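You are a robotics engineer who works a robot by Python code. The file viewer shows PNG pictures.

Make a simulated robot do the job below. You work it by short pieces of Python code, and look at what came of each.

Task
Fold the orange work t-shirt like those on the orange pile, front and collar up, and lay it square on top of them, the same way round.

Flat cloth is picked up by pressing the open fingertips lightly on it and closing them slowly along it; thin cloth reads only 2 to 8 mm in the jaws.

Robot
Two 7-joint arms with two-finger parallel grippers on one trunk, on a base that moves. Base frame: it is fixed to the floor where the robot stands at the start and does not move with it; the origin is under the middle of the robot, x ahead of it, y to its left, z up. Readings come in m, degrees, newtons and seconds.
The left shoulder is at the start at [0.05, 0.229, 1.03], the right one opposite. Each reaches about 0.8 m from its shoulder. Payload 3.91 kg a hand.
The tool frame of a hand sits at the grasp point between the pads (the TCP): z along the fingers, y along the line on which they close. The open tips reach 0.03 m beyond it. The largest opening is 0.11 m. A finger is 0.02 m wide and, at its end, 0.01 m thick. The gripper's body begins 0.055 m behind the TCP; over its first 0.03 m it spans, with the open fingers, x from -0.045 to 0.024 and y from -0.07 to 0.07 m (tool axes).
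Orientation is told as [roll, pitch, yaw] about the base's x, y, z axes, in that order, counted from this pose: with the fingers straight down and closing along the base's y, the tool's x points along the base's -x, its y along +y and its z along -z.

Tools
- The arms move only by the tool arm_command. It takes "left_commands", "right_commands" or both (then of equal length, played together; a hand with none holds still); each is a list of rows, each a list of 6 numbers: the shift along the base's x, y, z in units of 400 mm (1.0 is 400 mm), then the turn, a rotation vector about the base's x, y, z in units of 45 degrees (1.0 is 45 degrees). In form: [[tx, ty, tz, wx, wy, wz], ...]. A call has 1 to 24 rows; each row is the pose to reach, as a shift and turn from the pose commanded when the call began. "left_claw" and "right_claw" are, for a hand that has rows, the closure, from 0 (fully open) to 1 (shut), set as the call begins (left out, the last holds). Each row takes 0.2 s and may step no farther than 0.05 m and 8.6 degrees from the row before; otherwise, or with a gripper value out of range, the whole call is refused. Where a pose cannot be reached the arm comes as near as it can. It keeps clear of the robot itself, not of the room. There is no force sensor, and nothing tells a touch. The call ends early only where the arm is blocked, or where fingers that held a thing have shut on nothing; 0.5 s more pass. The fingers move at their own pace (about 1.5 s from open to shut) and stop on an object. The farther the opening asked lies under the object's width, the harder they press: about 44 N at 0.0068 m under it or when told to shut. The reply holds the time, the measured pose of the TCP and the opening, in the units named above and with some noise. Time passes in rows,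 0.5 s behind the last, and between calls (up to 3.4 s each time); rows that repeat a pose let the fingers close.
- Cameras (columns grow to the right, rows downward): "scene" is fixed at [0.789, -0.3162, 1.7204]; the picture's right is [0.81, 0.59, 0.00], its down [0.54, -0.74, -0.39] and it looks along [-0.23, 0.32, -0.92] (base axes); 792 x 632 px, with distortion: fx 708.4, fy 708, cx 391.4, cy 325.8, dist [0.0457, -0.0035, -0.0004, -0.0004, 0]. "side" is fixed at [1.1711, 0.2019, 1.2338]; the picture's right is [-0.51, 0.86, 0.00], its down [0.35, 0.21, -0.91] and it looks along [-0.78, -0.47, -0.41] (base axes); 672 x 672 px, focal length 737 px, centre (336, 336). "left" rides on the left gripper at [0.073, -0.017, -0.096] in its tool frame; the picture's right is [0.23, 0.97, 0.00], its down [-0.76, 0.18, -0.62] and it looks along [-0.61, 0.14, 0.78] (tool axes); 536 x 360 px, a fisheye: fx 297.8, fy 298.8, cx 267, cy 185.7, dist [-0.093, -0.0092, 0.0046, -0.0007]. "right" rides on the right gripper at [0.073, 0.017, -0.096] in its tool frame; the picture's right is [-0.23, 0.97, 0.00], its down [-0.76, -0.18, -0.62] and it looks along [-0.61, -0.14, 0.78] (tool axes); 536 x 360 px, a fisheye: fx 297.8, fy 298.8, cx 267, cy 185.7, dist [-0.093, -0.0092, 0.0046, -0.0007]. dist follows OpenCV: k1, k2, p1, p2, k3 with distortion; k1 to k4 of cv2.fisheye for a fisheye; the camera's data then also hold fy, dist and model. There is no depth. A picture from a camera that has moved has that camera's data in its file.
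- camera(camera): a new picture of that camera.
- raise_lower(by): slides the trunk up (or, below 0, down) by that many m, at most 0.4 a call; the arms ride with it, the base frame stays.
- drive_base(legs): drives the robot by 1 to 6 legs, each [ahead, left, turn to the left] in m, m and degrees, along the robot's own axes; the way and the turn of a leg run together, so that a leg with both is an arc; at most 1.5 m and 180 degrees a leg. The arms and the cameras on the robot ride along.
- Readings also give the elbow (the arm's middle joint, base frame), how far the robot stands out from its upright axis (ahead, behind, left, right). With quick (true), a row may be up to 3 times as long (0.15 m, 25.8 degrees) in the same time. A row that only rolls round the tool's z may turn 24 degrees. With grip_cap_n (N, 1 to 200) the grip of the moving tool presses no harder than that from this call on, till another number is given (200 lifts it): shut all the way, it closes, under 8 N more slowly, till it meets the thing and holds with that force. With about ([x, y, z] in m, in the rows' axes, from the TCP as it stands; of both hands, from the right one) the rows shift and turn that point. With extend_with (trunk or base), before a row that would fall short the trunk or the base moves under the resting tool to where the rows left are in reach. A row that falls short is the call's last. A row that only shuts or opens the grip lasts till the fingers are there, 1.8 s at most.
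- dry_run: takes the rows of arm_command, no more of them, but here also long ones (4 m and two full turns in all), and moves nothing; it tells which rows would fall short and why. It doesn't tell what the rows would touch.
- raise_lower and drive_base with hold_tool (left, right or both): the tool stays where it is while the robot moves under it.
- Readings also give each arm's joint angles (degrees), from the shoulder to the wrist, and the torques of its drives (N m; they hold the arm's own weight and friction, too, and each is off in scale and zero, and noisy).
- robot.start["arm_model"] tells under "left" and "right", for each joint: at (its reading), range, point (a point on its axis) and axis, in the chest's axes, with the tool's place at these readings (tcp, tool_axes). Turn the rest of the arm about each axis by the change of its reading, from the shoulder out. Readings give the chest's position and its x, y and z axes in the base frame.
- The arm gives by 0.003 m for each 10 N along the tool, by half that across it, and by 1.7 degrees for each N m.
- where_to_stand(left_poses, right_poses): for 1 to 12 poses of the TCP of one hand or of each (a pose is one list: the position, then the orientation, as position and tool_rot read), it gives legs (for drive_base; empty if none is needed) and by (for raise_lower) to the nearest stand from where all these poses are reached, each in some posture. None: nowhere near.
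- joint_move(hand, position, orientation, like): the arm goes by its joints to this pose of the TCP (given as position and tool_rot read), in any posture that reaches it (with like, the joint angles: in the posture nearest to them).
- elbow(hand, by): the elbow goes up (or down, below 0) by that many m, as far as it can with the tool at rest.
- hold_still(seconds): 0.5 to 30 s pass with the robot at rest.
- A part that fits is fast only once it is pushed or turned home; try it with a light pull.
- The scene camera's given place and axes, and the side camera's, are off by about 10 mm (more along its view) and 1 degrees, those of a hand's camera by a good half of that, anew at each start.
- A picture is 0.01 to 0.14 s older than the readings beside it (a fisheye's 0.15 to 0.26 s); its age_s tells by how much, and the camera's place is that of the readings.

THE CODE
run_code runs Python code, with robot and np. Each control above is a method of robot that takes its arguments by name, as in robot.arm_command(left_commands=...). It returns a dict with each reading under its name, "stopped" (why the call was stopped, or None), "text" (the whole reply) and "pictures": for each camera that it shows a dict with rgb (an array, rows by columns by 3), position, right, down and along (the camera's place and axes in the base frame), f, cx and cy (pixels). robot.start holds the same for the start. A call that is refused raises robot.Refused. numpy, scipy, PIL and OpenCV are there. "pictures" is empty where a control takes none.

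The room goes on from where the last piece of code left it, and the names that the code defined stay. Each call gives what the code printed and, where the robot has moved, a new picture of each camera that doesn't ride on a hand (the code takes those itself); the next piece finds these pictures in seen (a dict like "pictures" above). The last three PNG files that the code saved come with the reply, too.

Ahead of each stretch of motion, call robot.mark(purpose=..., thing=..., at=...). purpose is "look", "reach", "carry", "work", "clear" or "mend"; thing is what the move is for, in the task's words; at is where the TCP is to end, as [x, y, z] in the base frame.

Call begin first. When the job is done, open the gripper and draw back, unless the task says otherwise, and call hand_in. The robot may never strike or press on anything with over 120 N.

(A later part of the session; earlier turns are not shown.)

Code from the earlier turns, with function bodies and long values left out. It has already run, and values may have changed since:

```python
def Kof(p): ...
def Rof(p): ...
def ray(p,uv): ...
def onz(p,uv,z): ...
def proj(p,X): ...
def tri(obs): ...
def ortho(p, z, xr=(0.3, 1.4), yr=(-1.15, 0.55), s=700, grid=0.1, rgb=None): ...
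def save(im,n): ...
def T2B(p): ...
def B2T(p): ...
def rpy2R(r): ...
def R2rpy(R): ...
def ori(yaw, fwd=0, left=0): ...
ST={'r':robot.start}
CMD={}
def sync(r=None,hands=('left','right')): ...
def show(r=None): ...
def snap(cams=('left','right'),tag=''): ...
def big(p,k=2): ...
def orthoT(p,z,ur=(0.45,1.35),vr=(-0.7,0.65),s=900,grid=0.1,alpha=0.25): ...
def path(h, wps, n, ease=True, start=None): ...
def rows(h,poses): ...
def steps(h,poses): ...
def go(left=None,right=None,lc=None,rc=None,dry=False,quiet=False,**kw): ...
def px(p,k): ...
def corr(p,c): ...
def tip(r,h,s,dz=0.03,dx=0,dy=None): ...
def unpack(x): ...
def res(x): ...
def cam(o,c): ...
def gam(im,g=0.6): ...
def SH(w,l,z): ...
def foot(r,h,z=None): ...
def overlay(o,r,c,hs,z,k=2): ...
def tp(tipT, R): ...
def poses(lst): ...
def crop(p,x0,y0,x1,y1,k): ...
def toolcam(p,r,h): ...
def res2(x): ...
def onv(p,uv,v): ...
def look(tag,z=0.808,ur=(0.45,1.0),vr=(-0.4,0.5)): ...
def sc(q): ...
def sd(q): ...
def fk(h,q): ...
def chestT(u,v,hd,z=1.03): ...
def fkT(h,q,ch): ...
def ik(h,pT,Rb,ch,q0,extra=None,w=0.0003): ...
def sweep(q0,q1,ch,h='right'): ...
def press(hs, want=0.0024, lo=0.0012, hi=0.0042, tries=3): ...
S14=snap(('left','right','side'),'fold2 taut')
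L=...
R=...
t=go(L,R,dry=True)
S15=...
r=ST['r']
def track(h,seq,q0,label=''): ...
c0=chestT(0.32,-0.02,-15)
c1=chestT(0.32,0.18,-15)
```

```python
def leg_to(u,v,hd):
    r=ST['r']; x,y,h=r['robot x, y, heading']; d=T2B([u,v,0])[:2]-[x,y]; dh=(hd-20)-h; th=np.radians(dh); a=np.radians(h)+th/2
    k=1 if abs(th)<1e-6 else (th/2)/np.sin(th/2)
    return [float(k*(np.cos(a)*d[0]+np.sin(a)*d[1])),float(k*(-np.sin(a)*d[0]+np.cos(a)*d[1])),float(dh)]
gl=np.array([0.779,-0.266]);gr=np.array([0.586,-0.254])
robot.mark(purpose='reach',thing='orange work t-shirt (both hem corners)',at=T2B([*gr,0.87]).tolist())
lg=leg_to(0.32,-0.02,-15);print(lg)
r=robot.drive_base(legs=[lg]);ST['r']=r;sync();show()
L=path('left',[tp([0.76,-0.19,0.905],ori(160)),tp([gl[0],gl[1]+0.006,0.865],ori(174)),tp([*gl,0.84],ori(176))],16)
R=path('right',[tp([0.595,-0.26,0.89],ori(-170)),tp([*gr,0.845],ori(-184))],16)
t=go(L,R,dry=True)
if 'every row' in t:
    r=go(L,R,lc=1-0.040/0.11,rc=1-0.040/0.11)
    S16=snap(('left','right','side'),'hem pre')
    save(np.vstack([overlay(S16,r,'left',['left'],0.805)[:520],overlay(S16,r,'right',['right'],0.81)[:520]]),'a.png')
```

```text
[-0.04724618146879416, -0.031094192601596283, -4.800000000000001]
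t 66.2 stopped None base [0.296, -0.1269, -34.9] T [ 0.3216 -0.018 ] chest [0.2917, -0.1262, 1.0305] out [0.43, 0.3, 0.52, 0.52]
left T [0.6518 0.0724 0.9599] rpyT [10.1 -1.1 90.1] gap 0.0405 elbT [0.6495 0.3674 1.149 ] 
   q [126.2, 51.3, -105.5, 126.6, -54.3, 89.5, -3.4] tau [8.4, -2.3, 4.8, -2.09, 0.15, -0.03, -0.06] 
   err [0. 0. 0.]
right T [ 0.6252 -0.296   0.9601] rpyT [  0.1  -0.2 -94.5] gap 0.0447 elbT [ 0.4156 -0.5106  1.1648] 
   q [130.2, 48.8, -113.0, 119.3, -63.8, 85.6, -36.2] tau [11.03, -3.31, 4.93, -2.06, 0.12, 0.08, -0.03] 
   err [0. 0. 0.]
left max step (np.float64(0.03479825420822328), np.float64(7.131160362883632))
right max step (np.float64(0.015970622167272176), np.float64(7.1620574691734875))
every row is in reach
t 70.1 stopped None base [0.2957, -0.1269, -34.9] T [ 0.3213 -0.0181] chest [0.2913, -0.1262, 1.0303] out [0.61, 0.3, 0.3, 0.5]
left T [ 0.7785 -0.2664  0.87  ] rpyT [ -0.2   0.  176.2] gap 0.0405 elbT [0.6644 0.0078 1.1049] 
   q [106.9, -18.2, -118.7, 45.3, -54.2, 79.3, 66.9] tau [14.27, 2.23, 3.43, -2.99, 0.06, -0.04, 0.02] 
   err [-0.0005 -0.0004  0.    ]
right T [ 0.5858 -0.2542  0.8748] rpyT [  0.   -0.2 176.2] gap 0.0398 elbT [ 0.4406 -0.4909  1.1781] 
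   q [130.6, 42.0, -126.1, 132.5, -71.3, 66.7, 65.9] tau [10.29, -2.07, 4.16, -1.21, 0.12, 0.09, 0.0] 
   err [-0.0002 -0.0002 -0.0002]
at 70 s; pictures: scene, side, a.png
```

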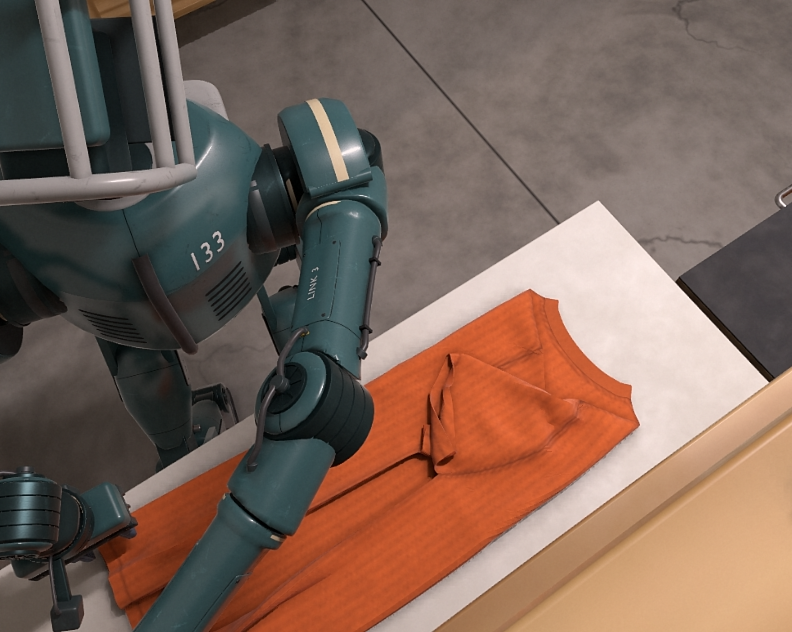

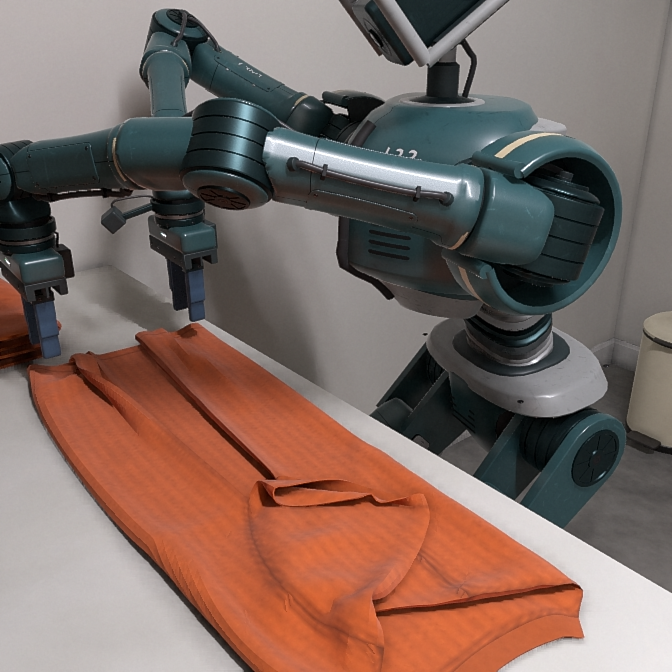

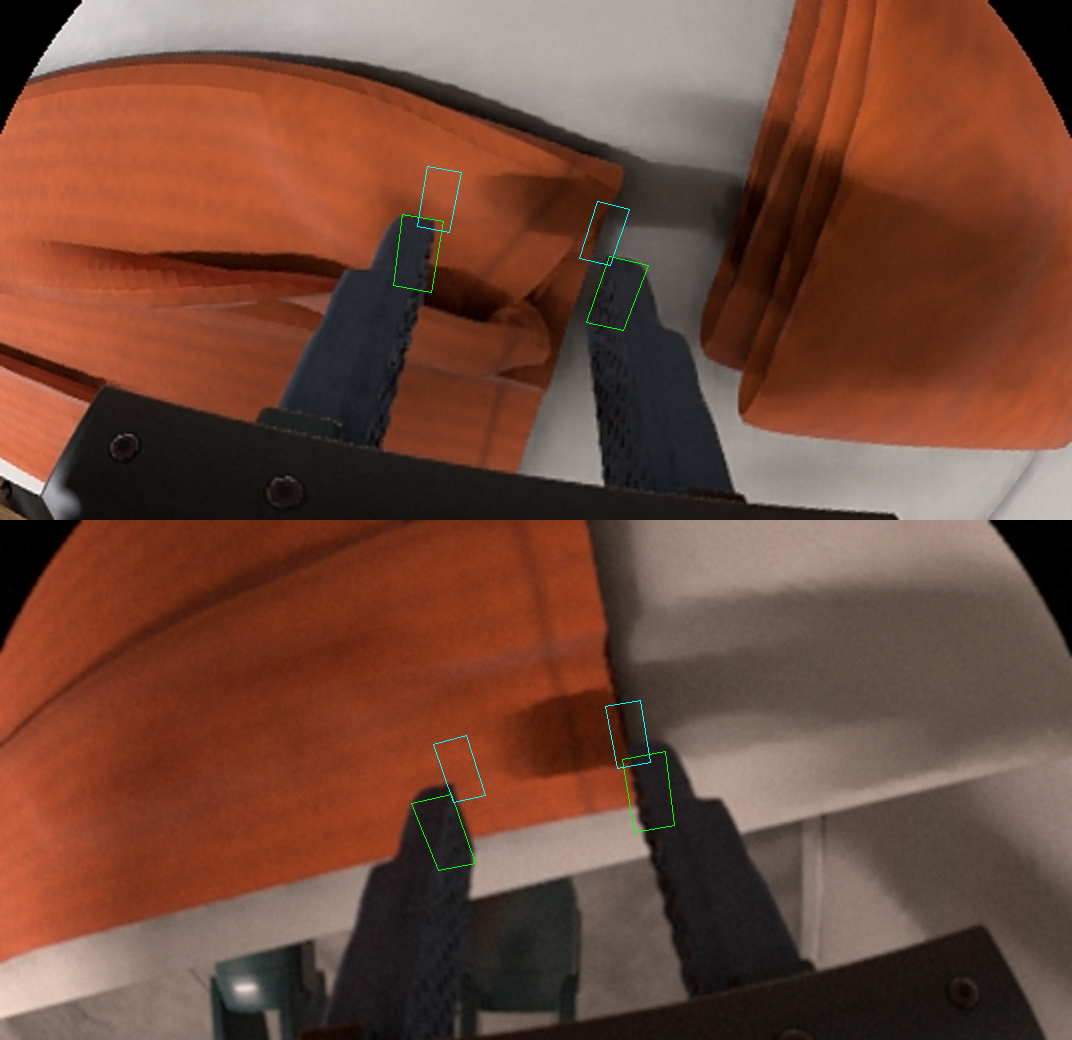

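```python
gl=np.array([0.781,-0.257]);gr=np.array([0.586,-0.248])
robot.mark(purpose='reach',thing='orange work t-shirt (pinch both hem corners)',at=T2B([*gr,0.838]).tolist())
r=go(path('left',[tp([*gl,0.7995],ori(176))],5),path('right',[tp([*gr,0.8055],ori(-184))],5),quiet=True)
if press(['left','right']):
    r=go([CMD['left']],[CMD['right']],lc=1,rc=1)
S17=snap(('left','right','side'),'hem pinch')
save(np.vstack([big(S17['left'])[:520],big(S17['right'])[:520]]),'a.png')
```

```text
left give 0.0018 z 0.8313
right give 0.0016 z 0.8371
t 76.8 stopped None base [0.2957, -0.1269, -34.9] T [ 0.3213 -0.0181] chest [0.2911, -0.1259, 1.0302] out [0.61, 0.3, 0.3, 0.49]
left T [ 0.7808 -0.2562  0.831 ] rpyT [  0.2   0.1 175.9] gap 0.0032 elbT [0.6775 0.0188 1.087 ] 
   q [103.1, -15.5, -118.7, 49.7, -58.6, 74.9, 68.6] tau [13.28, 1.21, 3.77, -1.87, 0.06, -0.17, -0.07] 
   err [-0.0002  0.0008  0.0015]
right T [ 0.5856 -0.2477  0.8375] rpyT [  0.    0.4 175.8] gap 0.007 elbT [ 0.4621 -0.4918  1.153 ] 
   q [122.9, 40.8, -125.8, 133.3, -80.3, 64.4, 71.9] tau [9.17, -1.76, 2.99, -0.58, 0.15, 0.1, 0.0] 
   err [-0.0004  0.0003  0.002 ]
at 77 s; pictures: scene, side, a.png
```

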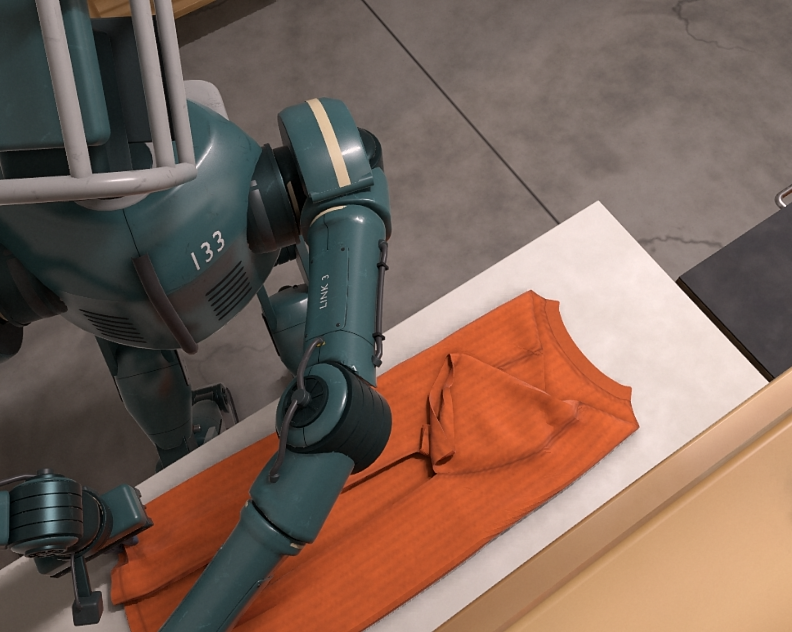

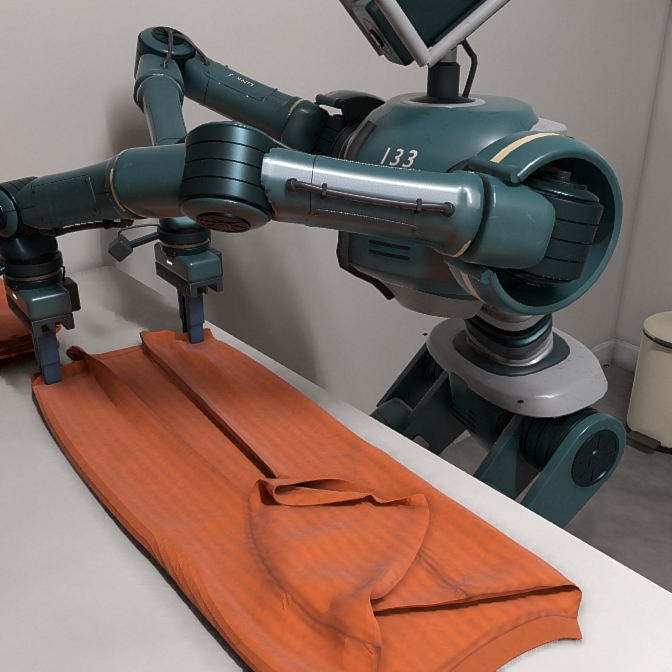

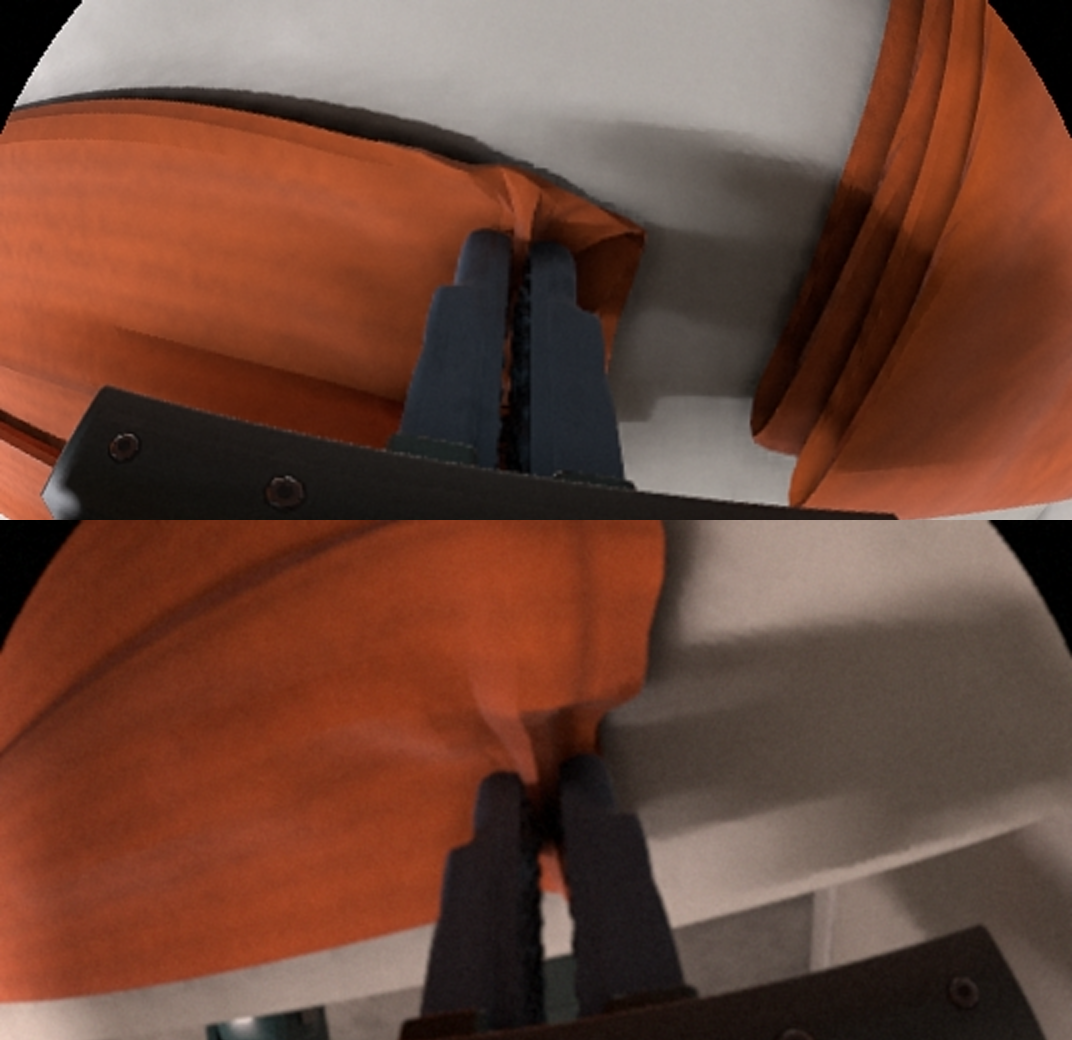

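```python
n=10;L=[];R=[]
for i in range(1,n+1):
    t=i/n; s=0.5*t+0.5*(0.5-0.5*np.cos(np.pi*t)); h=0.17*s; dv=0.165*s**1.25
    k=min(1,s*1.3)
    L.append(tp([0.781+(0.833-0.781)*k,-0.2565+dv+0.004*s,0.802+h],ori(176+4*s,4*s,8*s))); R.append(tp([0.586+(0.609-0.586)*k,-0.248+dv-0.004*s,0.808+h],ori(-184+4*s,0,8*s)))
L=poses(L);R=poses(R)
t=go(L,R,dry=True)
if 'every row' in t:
    robot.mark(purpose='work',thing='orange work t-shirt (fold it in half, hem to shoulders)',at=T2B([0.609,0.328,0.855]).tolist())
    r=go(L,R)
    S18=snap(('left','right','side'),'hem up')
    save(np.vstack([big(S18['left'])[:520],big(S18['right'])[:520]]),'a.png');save(crop(S18['side'],0,200,400,600,3),'b.png')
```

```text
left max step (np.float64(0.032418986303552444), np.float64(1.2468284896728266))
right max step (np.float64(0.03084144328478381), np.float64(1.13819360666335))
every row is in reach
t 79.3 stopped None base [0.2957, -0.1269, -34.9] T [ 0.3213 -0.0181] chest [0.2913, -0.1265, 1.0307] out [0.6, 0.3, 0.33, 0.38]
left T [ 0.8299 -0.0923  1.0011] rpyT [ -7.8   3.8 179.6] gap 0.0032 elbT [0.6818 0.15   1.1999] 
   q [124.9, 8.5, -116.9, 69.6, -57.2, 91.0, 66.1] tau [14.32, 1.72, 4.27, -3.08, -0.16, 0.13, -0.04] 
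   err [-0.001  -0.0006 -0.0005]
right T [ 0.6087 -0.0917  1.0079] rpyT [ -7.8   0.  180. ] gap 0.007 elbT [ 0.4994 -0.3951  1.228 ] 
   q [132.1, 20.0, -99.5, 112.8, -48.5, 74.1, 70.9] tau [10.4, 1.54, 4.78, -3.36, 0.21, -0.15, 0.01] 
   err [-0.0003 -0.0005  0.0002]
at 80 s; pictures: scene, side, a.png, b.png
```

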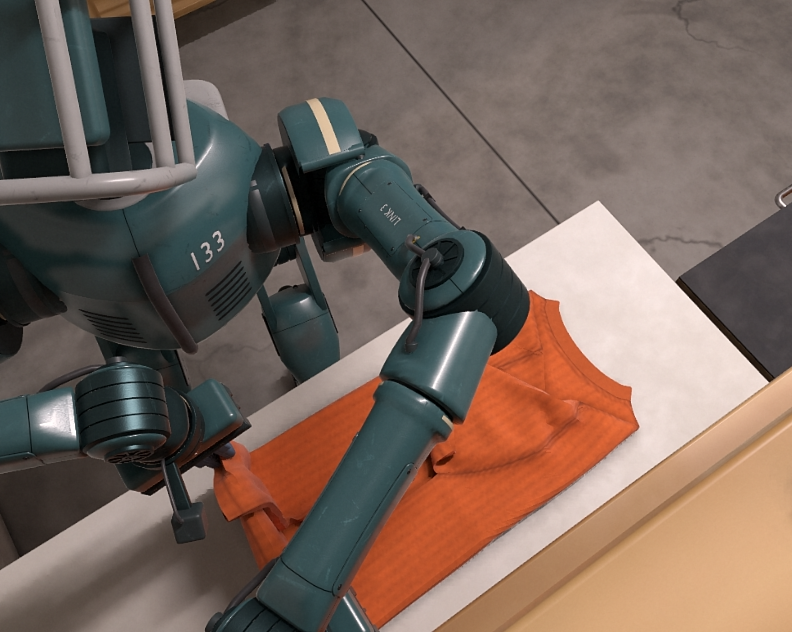

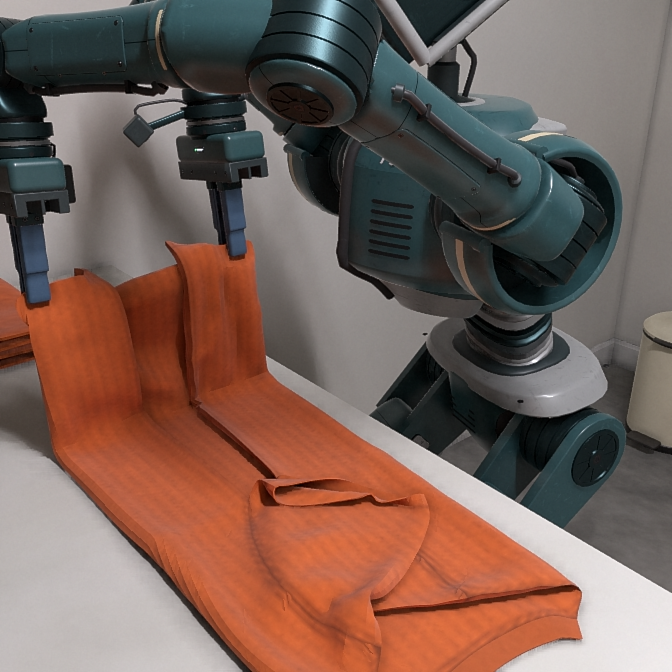

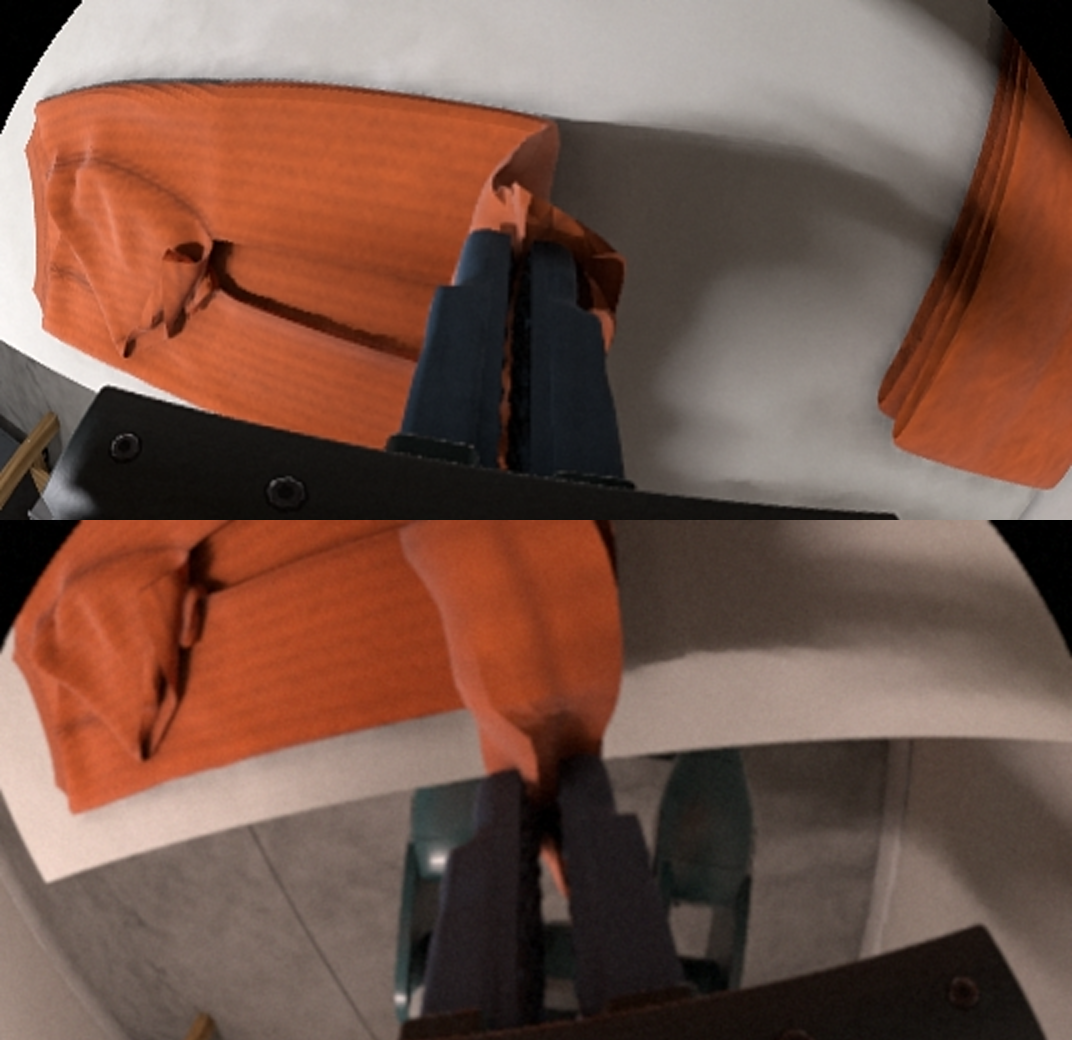

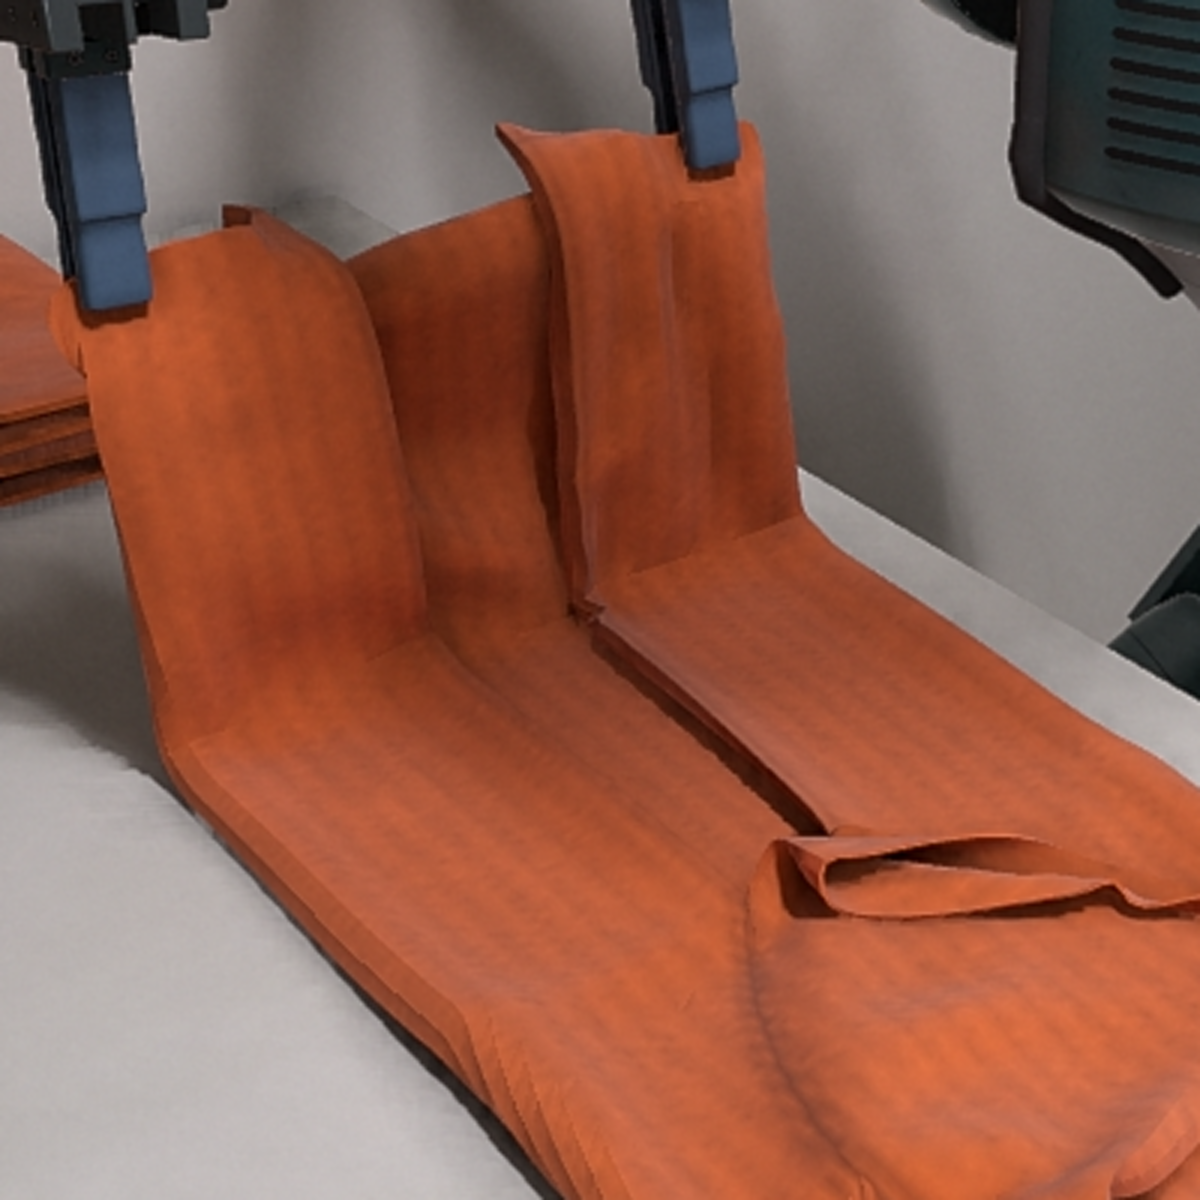

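```python
robot.mark(purpose='work',thing='orange work t-shirt (fold it in half, hem to shoulders)',at=T2B([0.609,0.328,0.855]).tolist())
r=robot.drive_base(legs=[leg_to(0.3213,0.205,-14.9)]);ST['r']=r;sync();show()
def tipT(h): p,Rm=CMD[h]; return B2T(p+0.03*Rm[:,2])
print(tipT('left'),tipT('right'))
L=path('left',[tp([0.836,0.225,0.90],ori(180,2,6)),tp([0.837,0.30,0.842],ori(180,0,0))],9)
R=path('right',[tp([0.609,0.225,0.906],ori(-180,0,6)),tp([0.610,0.30,0.848],ori(-180,0,0))],9)
t=go(L,R,dry=True)
if 'every row' in t:
    r=go(L,R)
    S19=look('hem over',z=0.81)
```

```text
t 82.2 stopped None base [0.3644, 0.0795, -34.8] T [0.3152 0.1993] chest [0.367, 0.0826, 1.0308] out [0.6, 0.3, 0.33, 0.38]
left T [0.8294 0.1309 1.0012] rpyT [ -8.2   4.1 179.7] gap 0.0032 elbT [0.6808 0.3724 1.2009] 
   q [125.1, 8.3, -117.0, 69.8, -57.3, 91.0, 66.3] tau [14.46, 1.37, 4.35, -3.22, -0.17, 0.11, -0.02] 
   err [0. 0. 0.]
right T [0.6089 0.1315 1.008 ] rpyT [  -7.8    0.  -179.9] gap 0.007 elbT [ 0.5001 -0.1723  1.228 ] 
   q [132.1, 20.1, -99.5, 112.9, -48.5, 74.1, 70.9] tau [10.72, 1.71, 4.57, -3.34, 0.15, -0.15, -0.06] 
   err [0. 0. 0.]
[0.8315 0.1351 0.9716] [0.6088 0.1355 0.9783]
left max step (np.float64(0.03031698134087335), np.float64(1.9005155468325372))
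right max step (np.float64(0.03029799856617613), np.float64(1.8018918881542298))
every row is in reach
t 84.9 stopped None base [0.3645, 0.0797, -34.8] T [0.3153 0.1996] chest [0.367, 0.0827, 1.0321] out [0.57, 0.3, 0.5, 0.3]
left T [0.8369 0.2998 0.8719] rpyT [   0.1    0.1 -179.9] gap 0.0032 elbT [0.6821 0.5465 1.14  ] 
   q [119.4, 42.1, -125.1, 98.4, -70.1, 73.4, 61.7] tau [12.61, -1.93, 5.77, -1.75, -0.11, 0.01, 0.0] 
   err [-0.0001 -0.0002 -0.0001]
right T [0.6103 0.3001 0.8775] rpyT [  -0.2    0.1 -179.8] gap 0.007 elbT [0.5688 0.0272 1.188 ] 
   q [124.2, -19.7, -105.9, 92.8, -55.7, 64.0, 84.7] tau [10.17, 4.94, 4.63, -2.71, 0.13, 0.06, 0.04] 
   err [ 0.0003  0.0001 -0.0005]
at 87 s; pictures: scene, side, a.png, b.png
```

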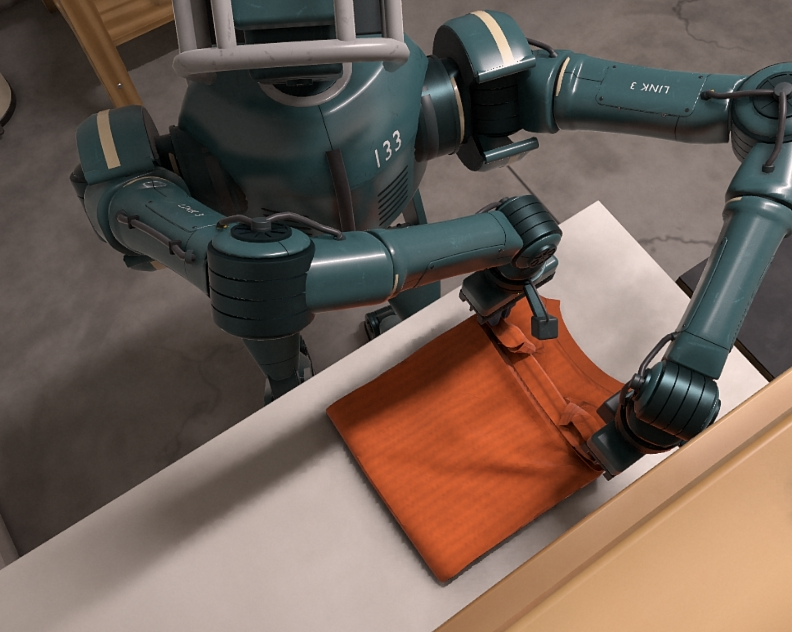

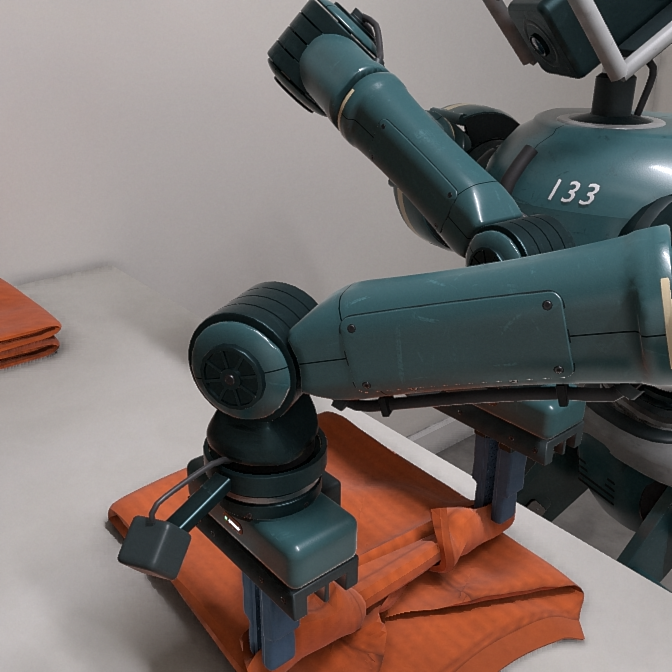

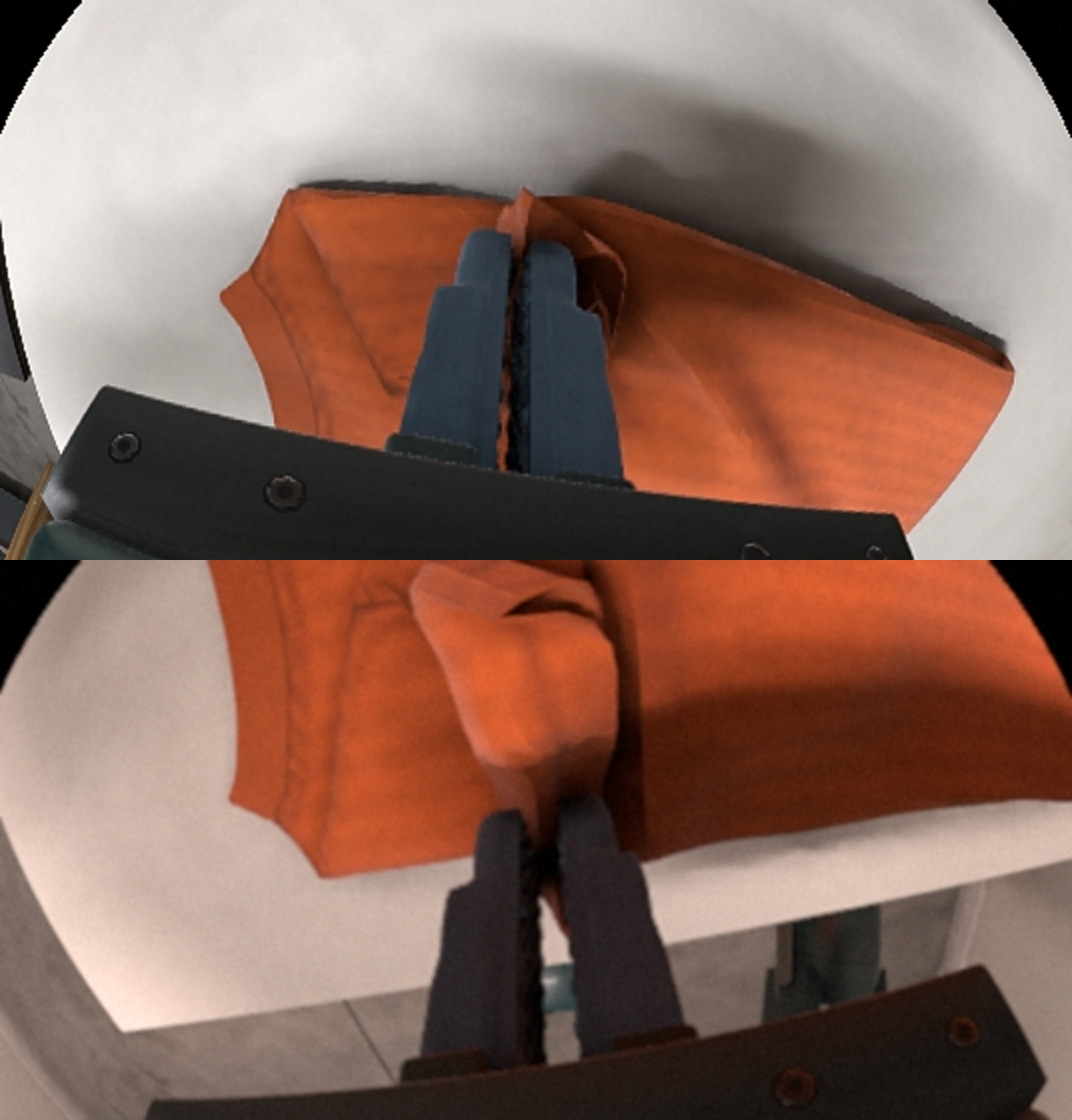

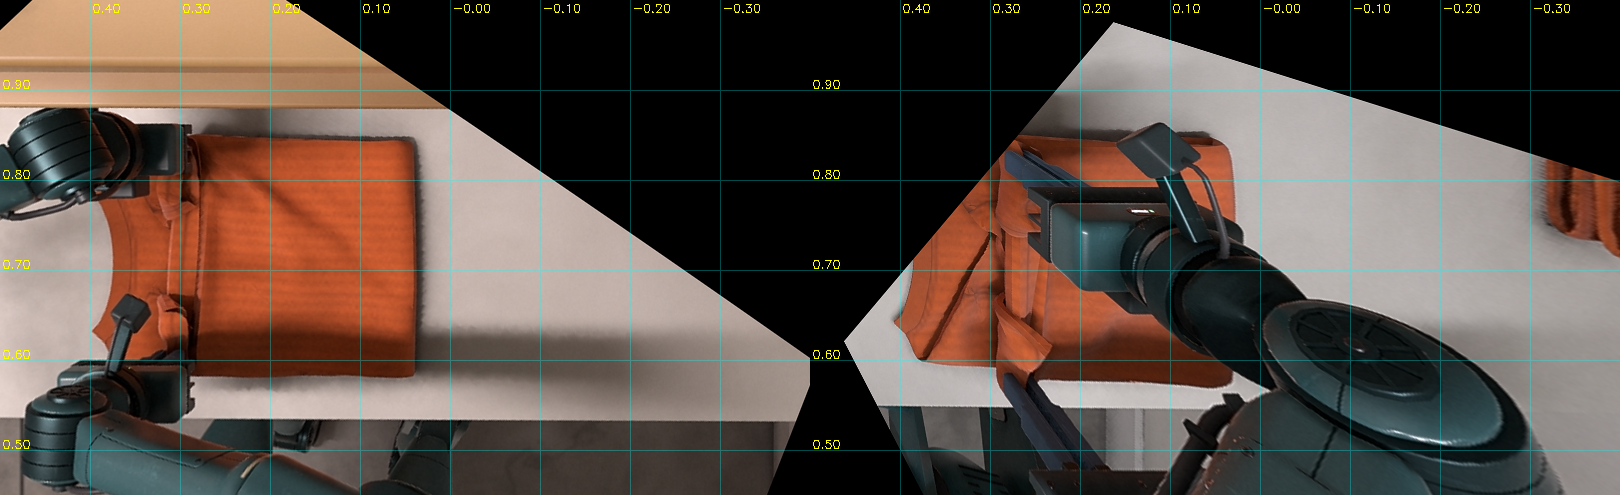

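```python
robot.mark(purpose='work',thing='orange work t-shirt (fold it in half, hem to shoulders)',at=T2B([0.611,0.338,0.855]).tolist())
L=path('left',[tp([0.835,0.340,0.820],ori(180,0,6))],4)
R=path('right',[tp([0.611,0.340,0.827],ori(-180,0,10))],4)
t=go(L,R,dry=True)
if 'every row' in t:
    r=go(L,R,quiet=True)
    S20=snap(('left','right','side','scene'),'hem down')
    L=[CMD['left']]*3+path('left',[tp([0.835,0.375,0.830],ori(180,0,14)),tp([0.832,0.39,0.86],ori(180,0,18)),tp([0.82,0.33,0.915],ori(180,0,14)),tp([0.805,0.20,0.925],ori(180,-4,12))],13)
    R=[CMD['right']]*3+path('right',[tp([0.611,0.375,0.837],ori(-180,0,20)),tp([0.612,0.39,0.867],ori(-180,0,24)),tp([0.615,0.33,0.92],ori(-180,0,16)),tp([0.625,0.20,0.93],ori(-180,-4,12))],13)
    t=go(L,R,dry=True)
    if 'every row' in t:
        robot.mark(purpose='clear',thing='orange work t-shirt (hem)',at=R[-1][0].tolist())
        r=go(L,R,lc=1-0.04/0.11,rc=1-0.04/0.11)
        S21=look('half folded',z=0.815)
```

```text
left max step (np.float64(0.012994713956492175), np.float64(1.8106601717798216))
right max step (np.float64(0.012338691633803536), np.float64(3.0177669529663707))
every row is in reach
left max step (np.float64(0.03252942407950147), np.float64(3.3766995395899504))
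right max step (np.float64(0.032121419032832714), np.float64(3.717590401789061))
every row is in reach
t 94.1 stopped None base [0.3645, 0.0798, -34.8] T [0.3152 0.1997] chest [0.3671, 0.0832, 1.0309] out [0.58, 0.3, 0.38, 0.32]
left T [0.8075 0.1933 0.9534] rpyT [ -12.2   -4.1 -179.7] gap 0.0403 elbT [0.7005 0.4262 1.171 ] 
   q [119.4, 19.2, -113.9, 82.0, -60.9, 94.9, 69.5] tau [14.0, -0.51, 5.65, -2.11, 0.07, 0.05, 0.0] 
   err [ 0.0004 -0.0004 -0.0009]
right T [0.6269 0.1937 0.9591] rpyT [ -11.9   -3.8 -179.8] gap 0.04 elbT [ 0.5514 -0.1291  1.195 ] 
   q [122.7, 9.6, -99.7, 106.5, -52.5, 67.8, 74.2] tau [11.85, 1.7, 4.91, -3.14, 0.25, 0.01, 0.0] 
   err [-0.0002 -0.0001 -0.0002]
at 94 s; pictures: scene, side, a.png, b.png
```

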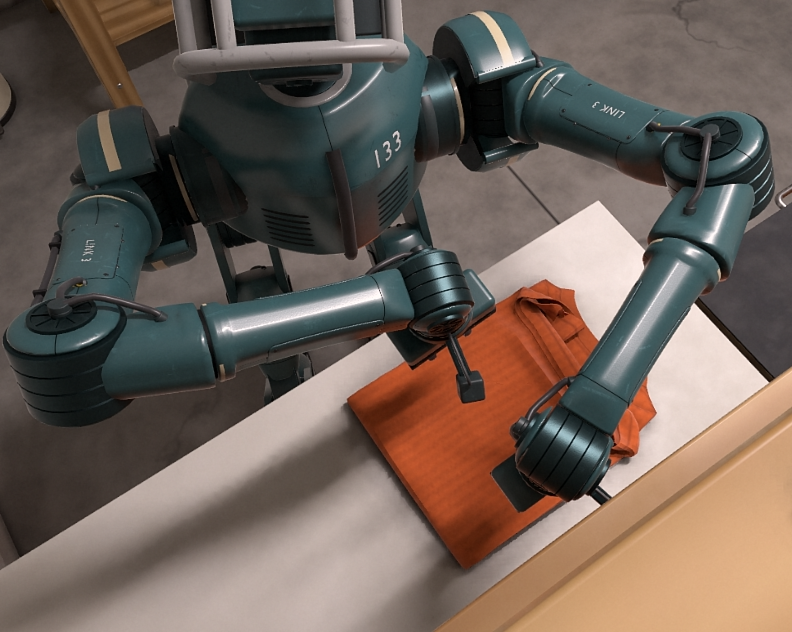

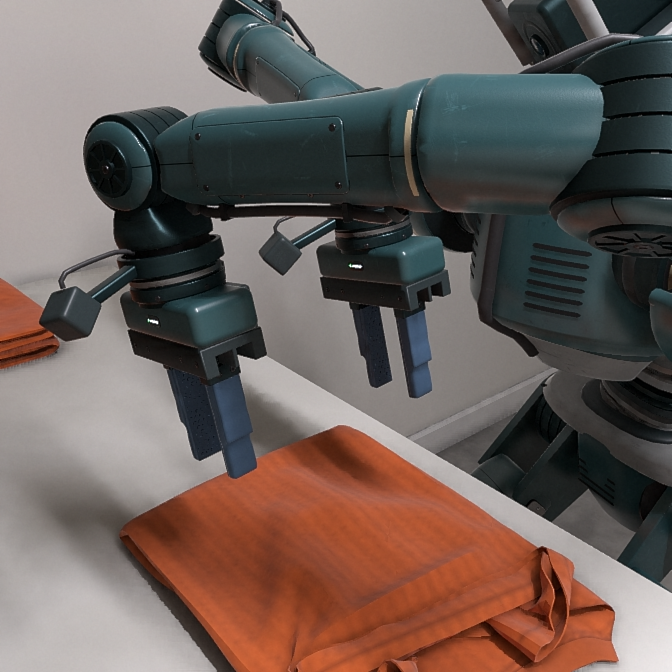

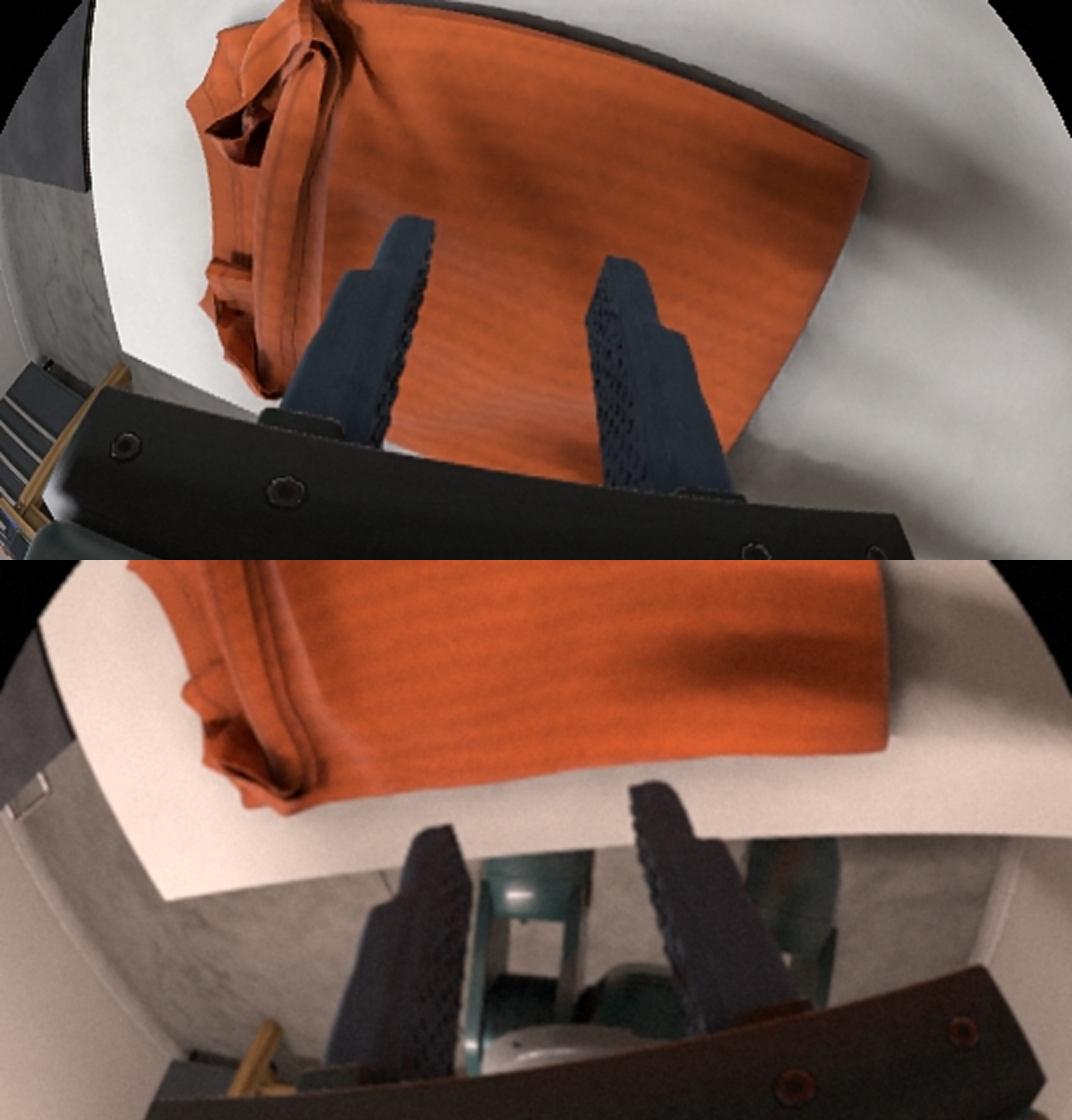

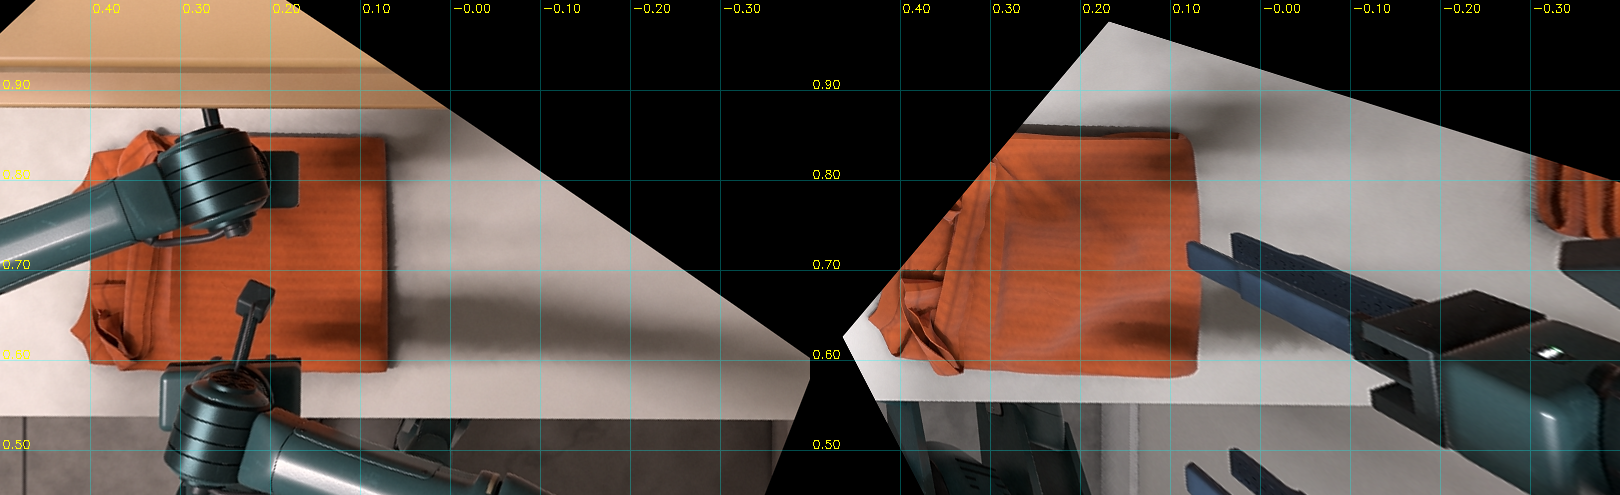

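```python
save(np.hstack([crop(S21['side'],270,500,630,672,4)]),'a.png')
save(np.hstack([crop(S21['scene'],490,265,670,475,5),crop(S21['left'],75,0,195,210,5)]),'b.png')
save(np.hstack([orthoT(cam(S21,c),0.82,ur=(0.56,0.88),vr=(0.26,0.45),s=2200,grid=0.02) for c in ('scene','side','left','right')]),'c.png')
```

```text
at 94 s; pictures: a.png, b.png, c.png
```

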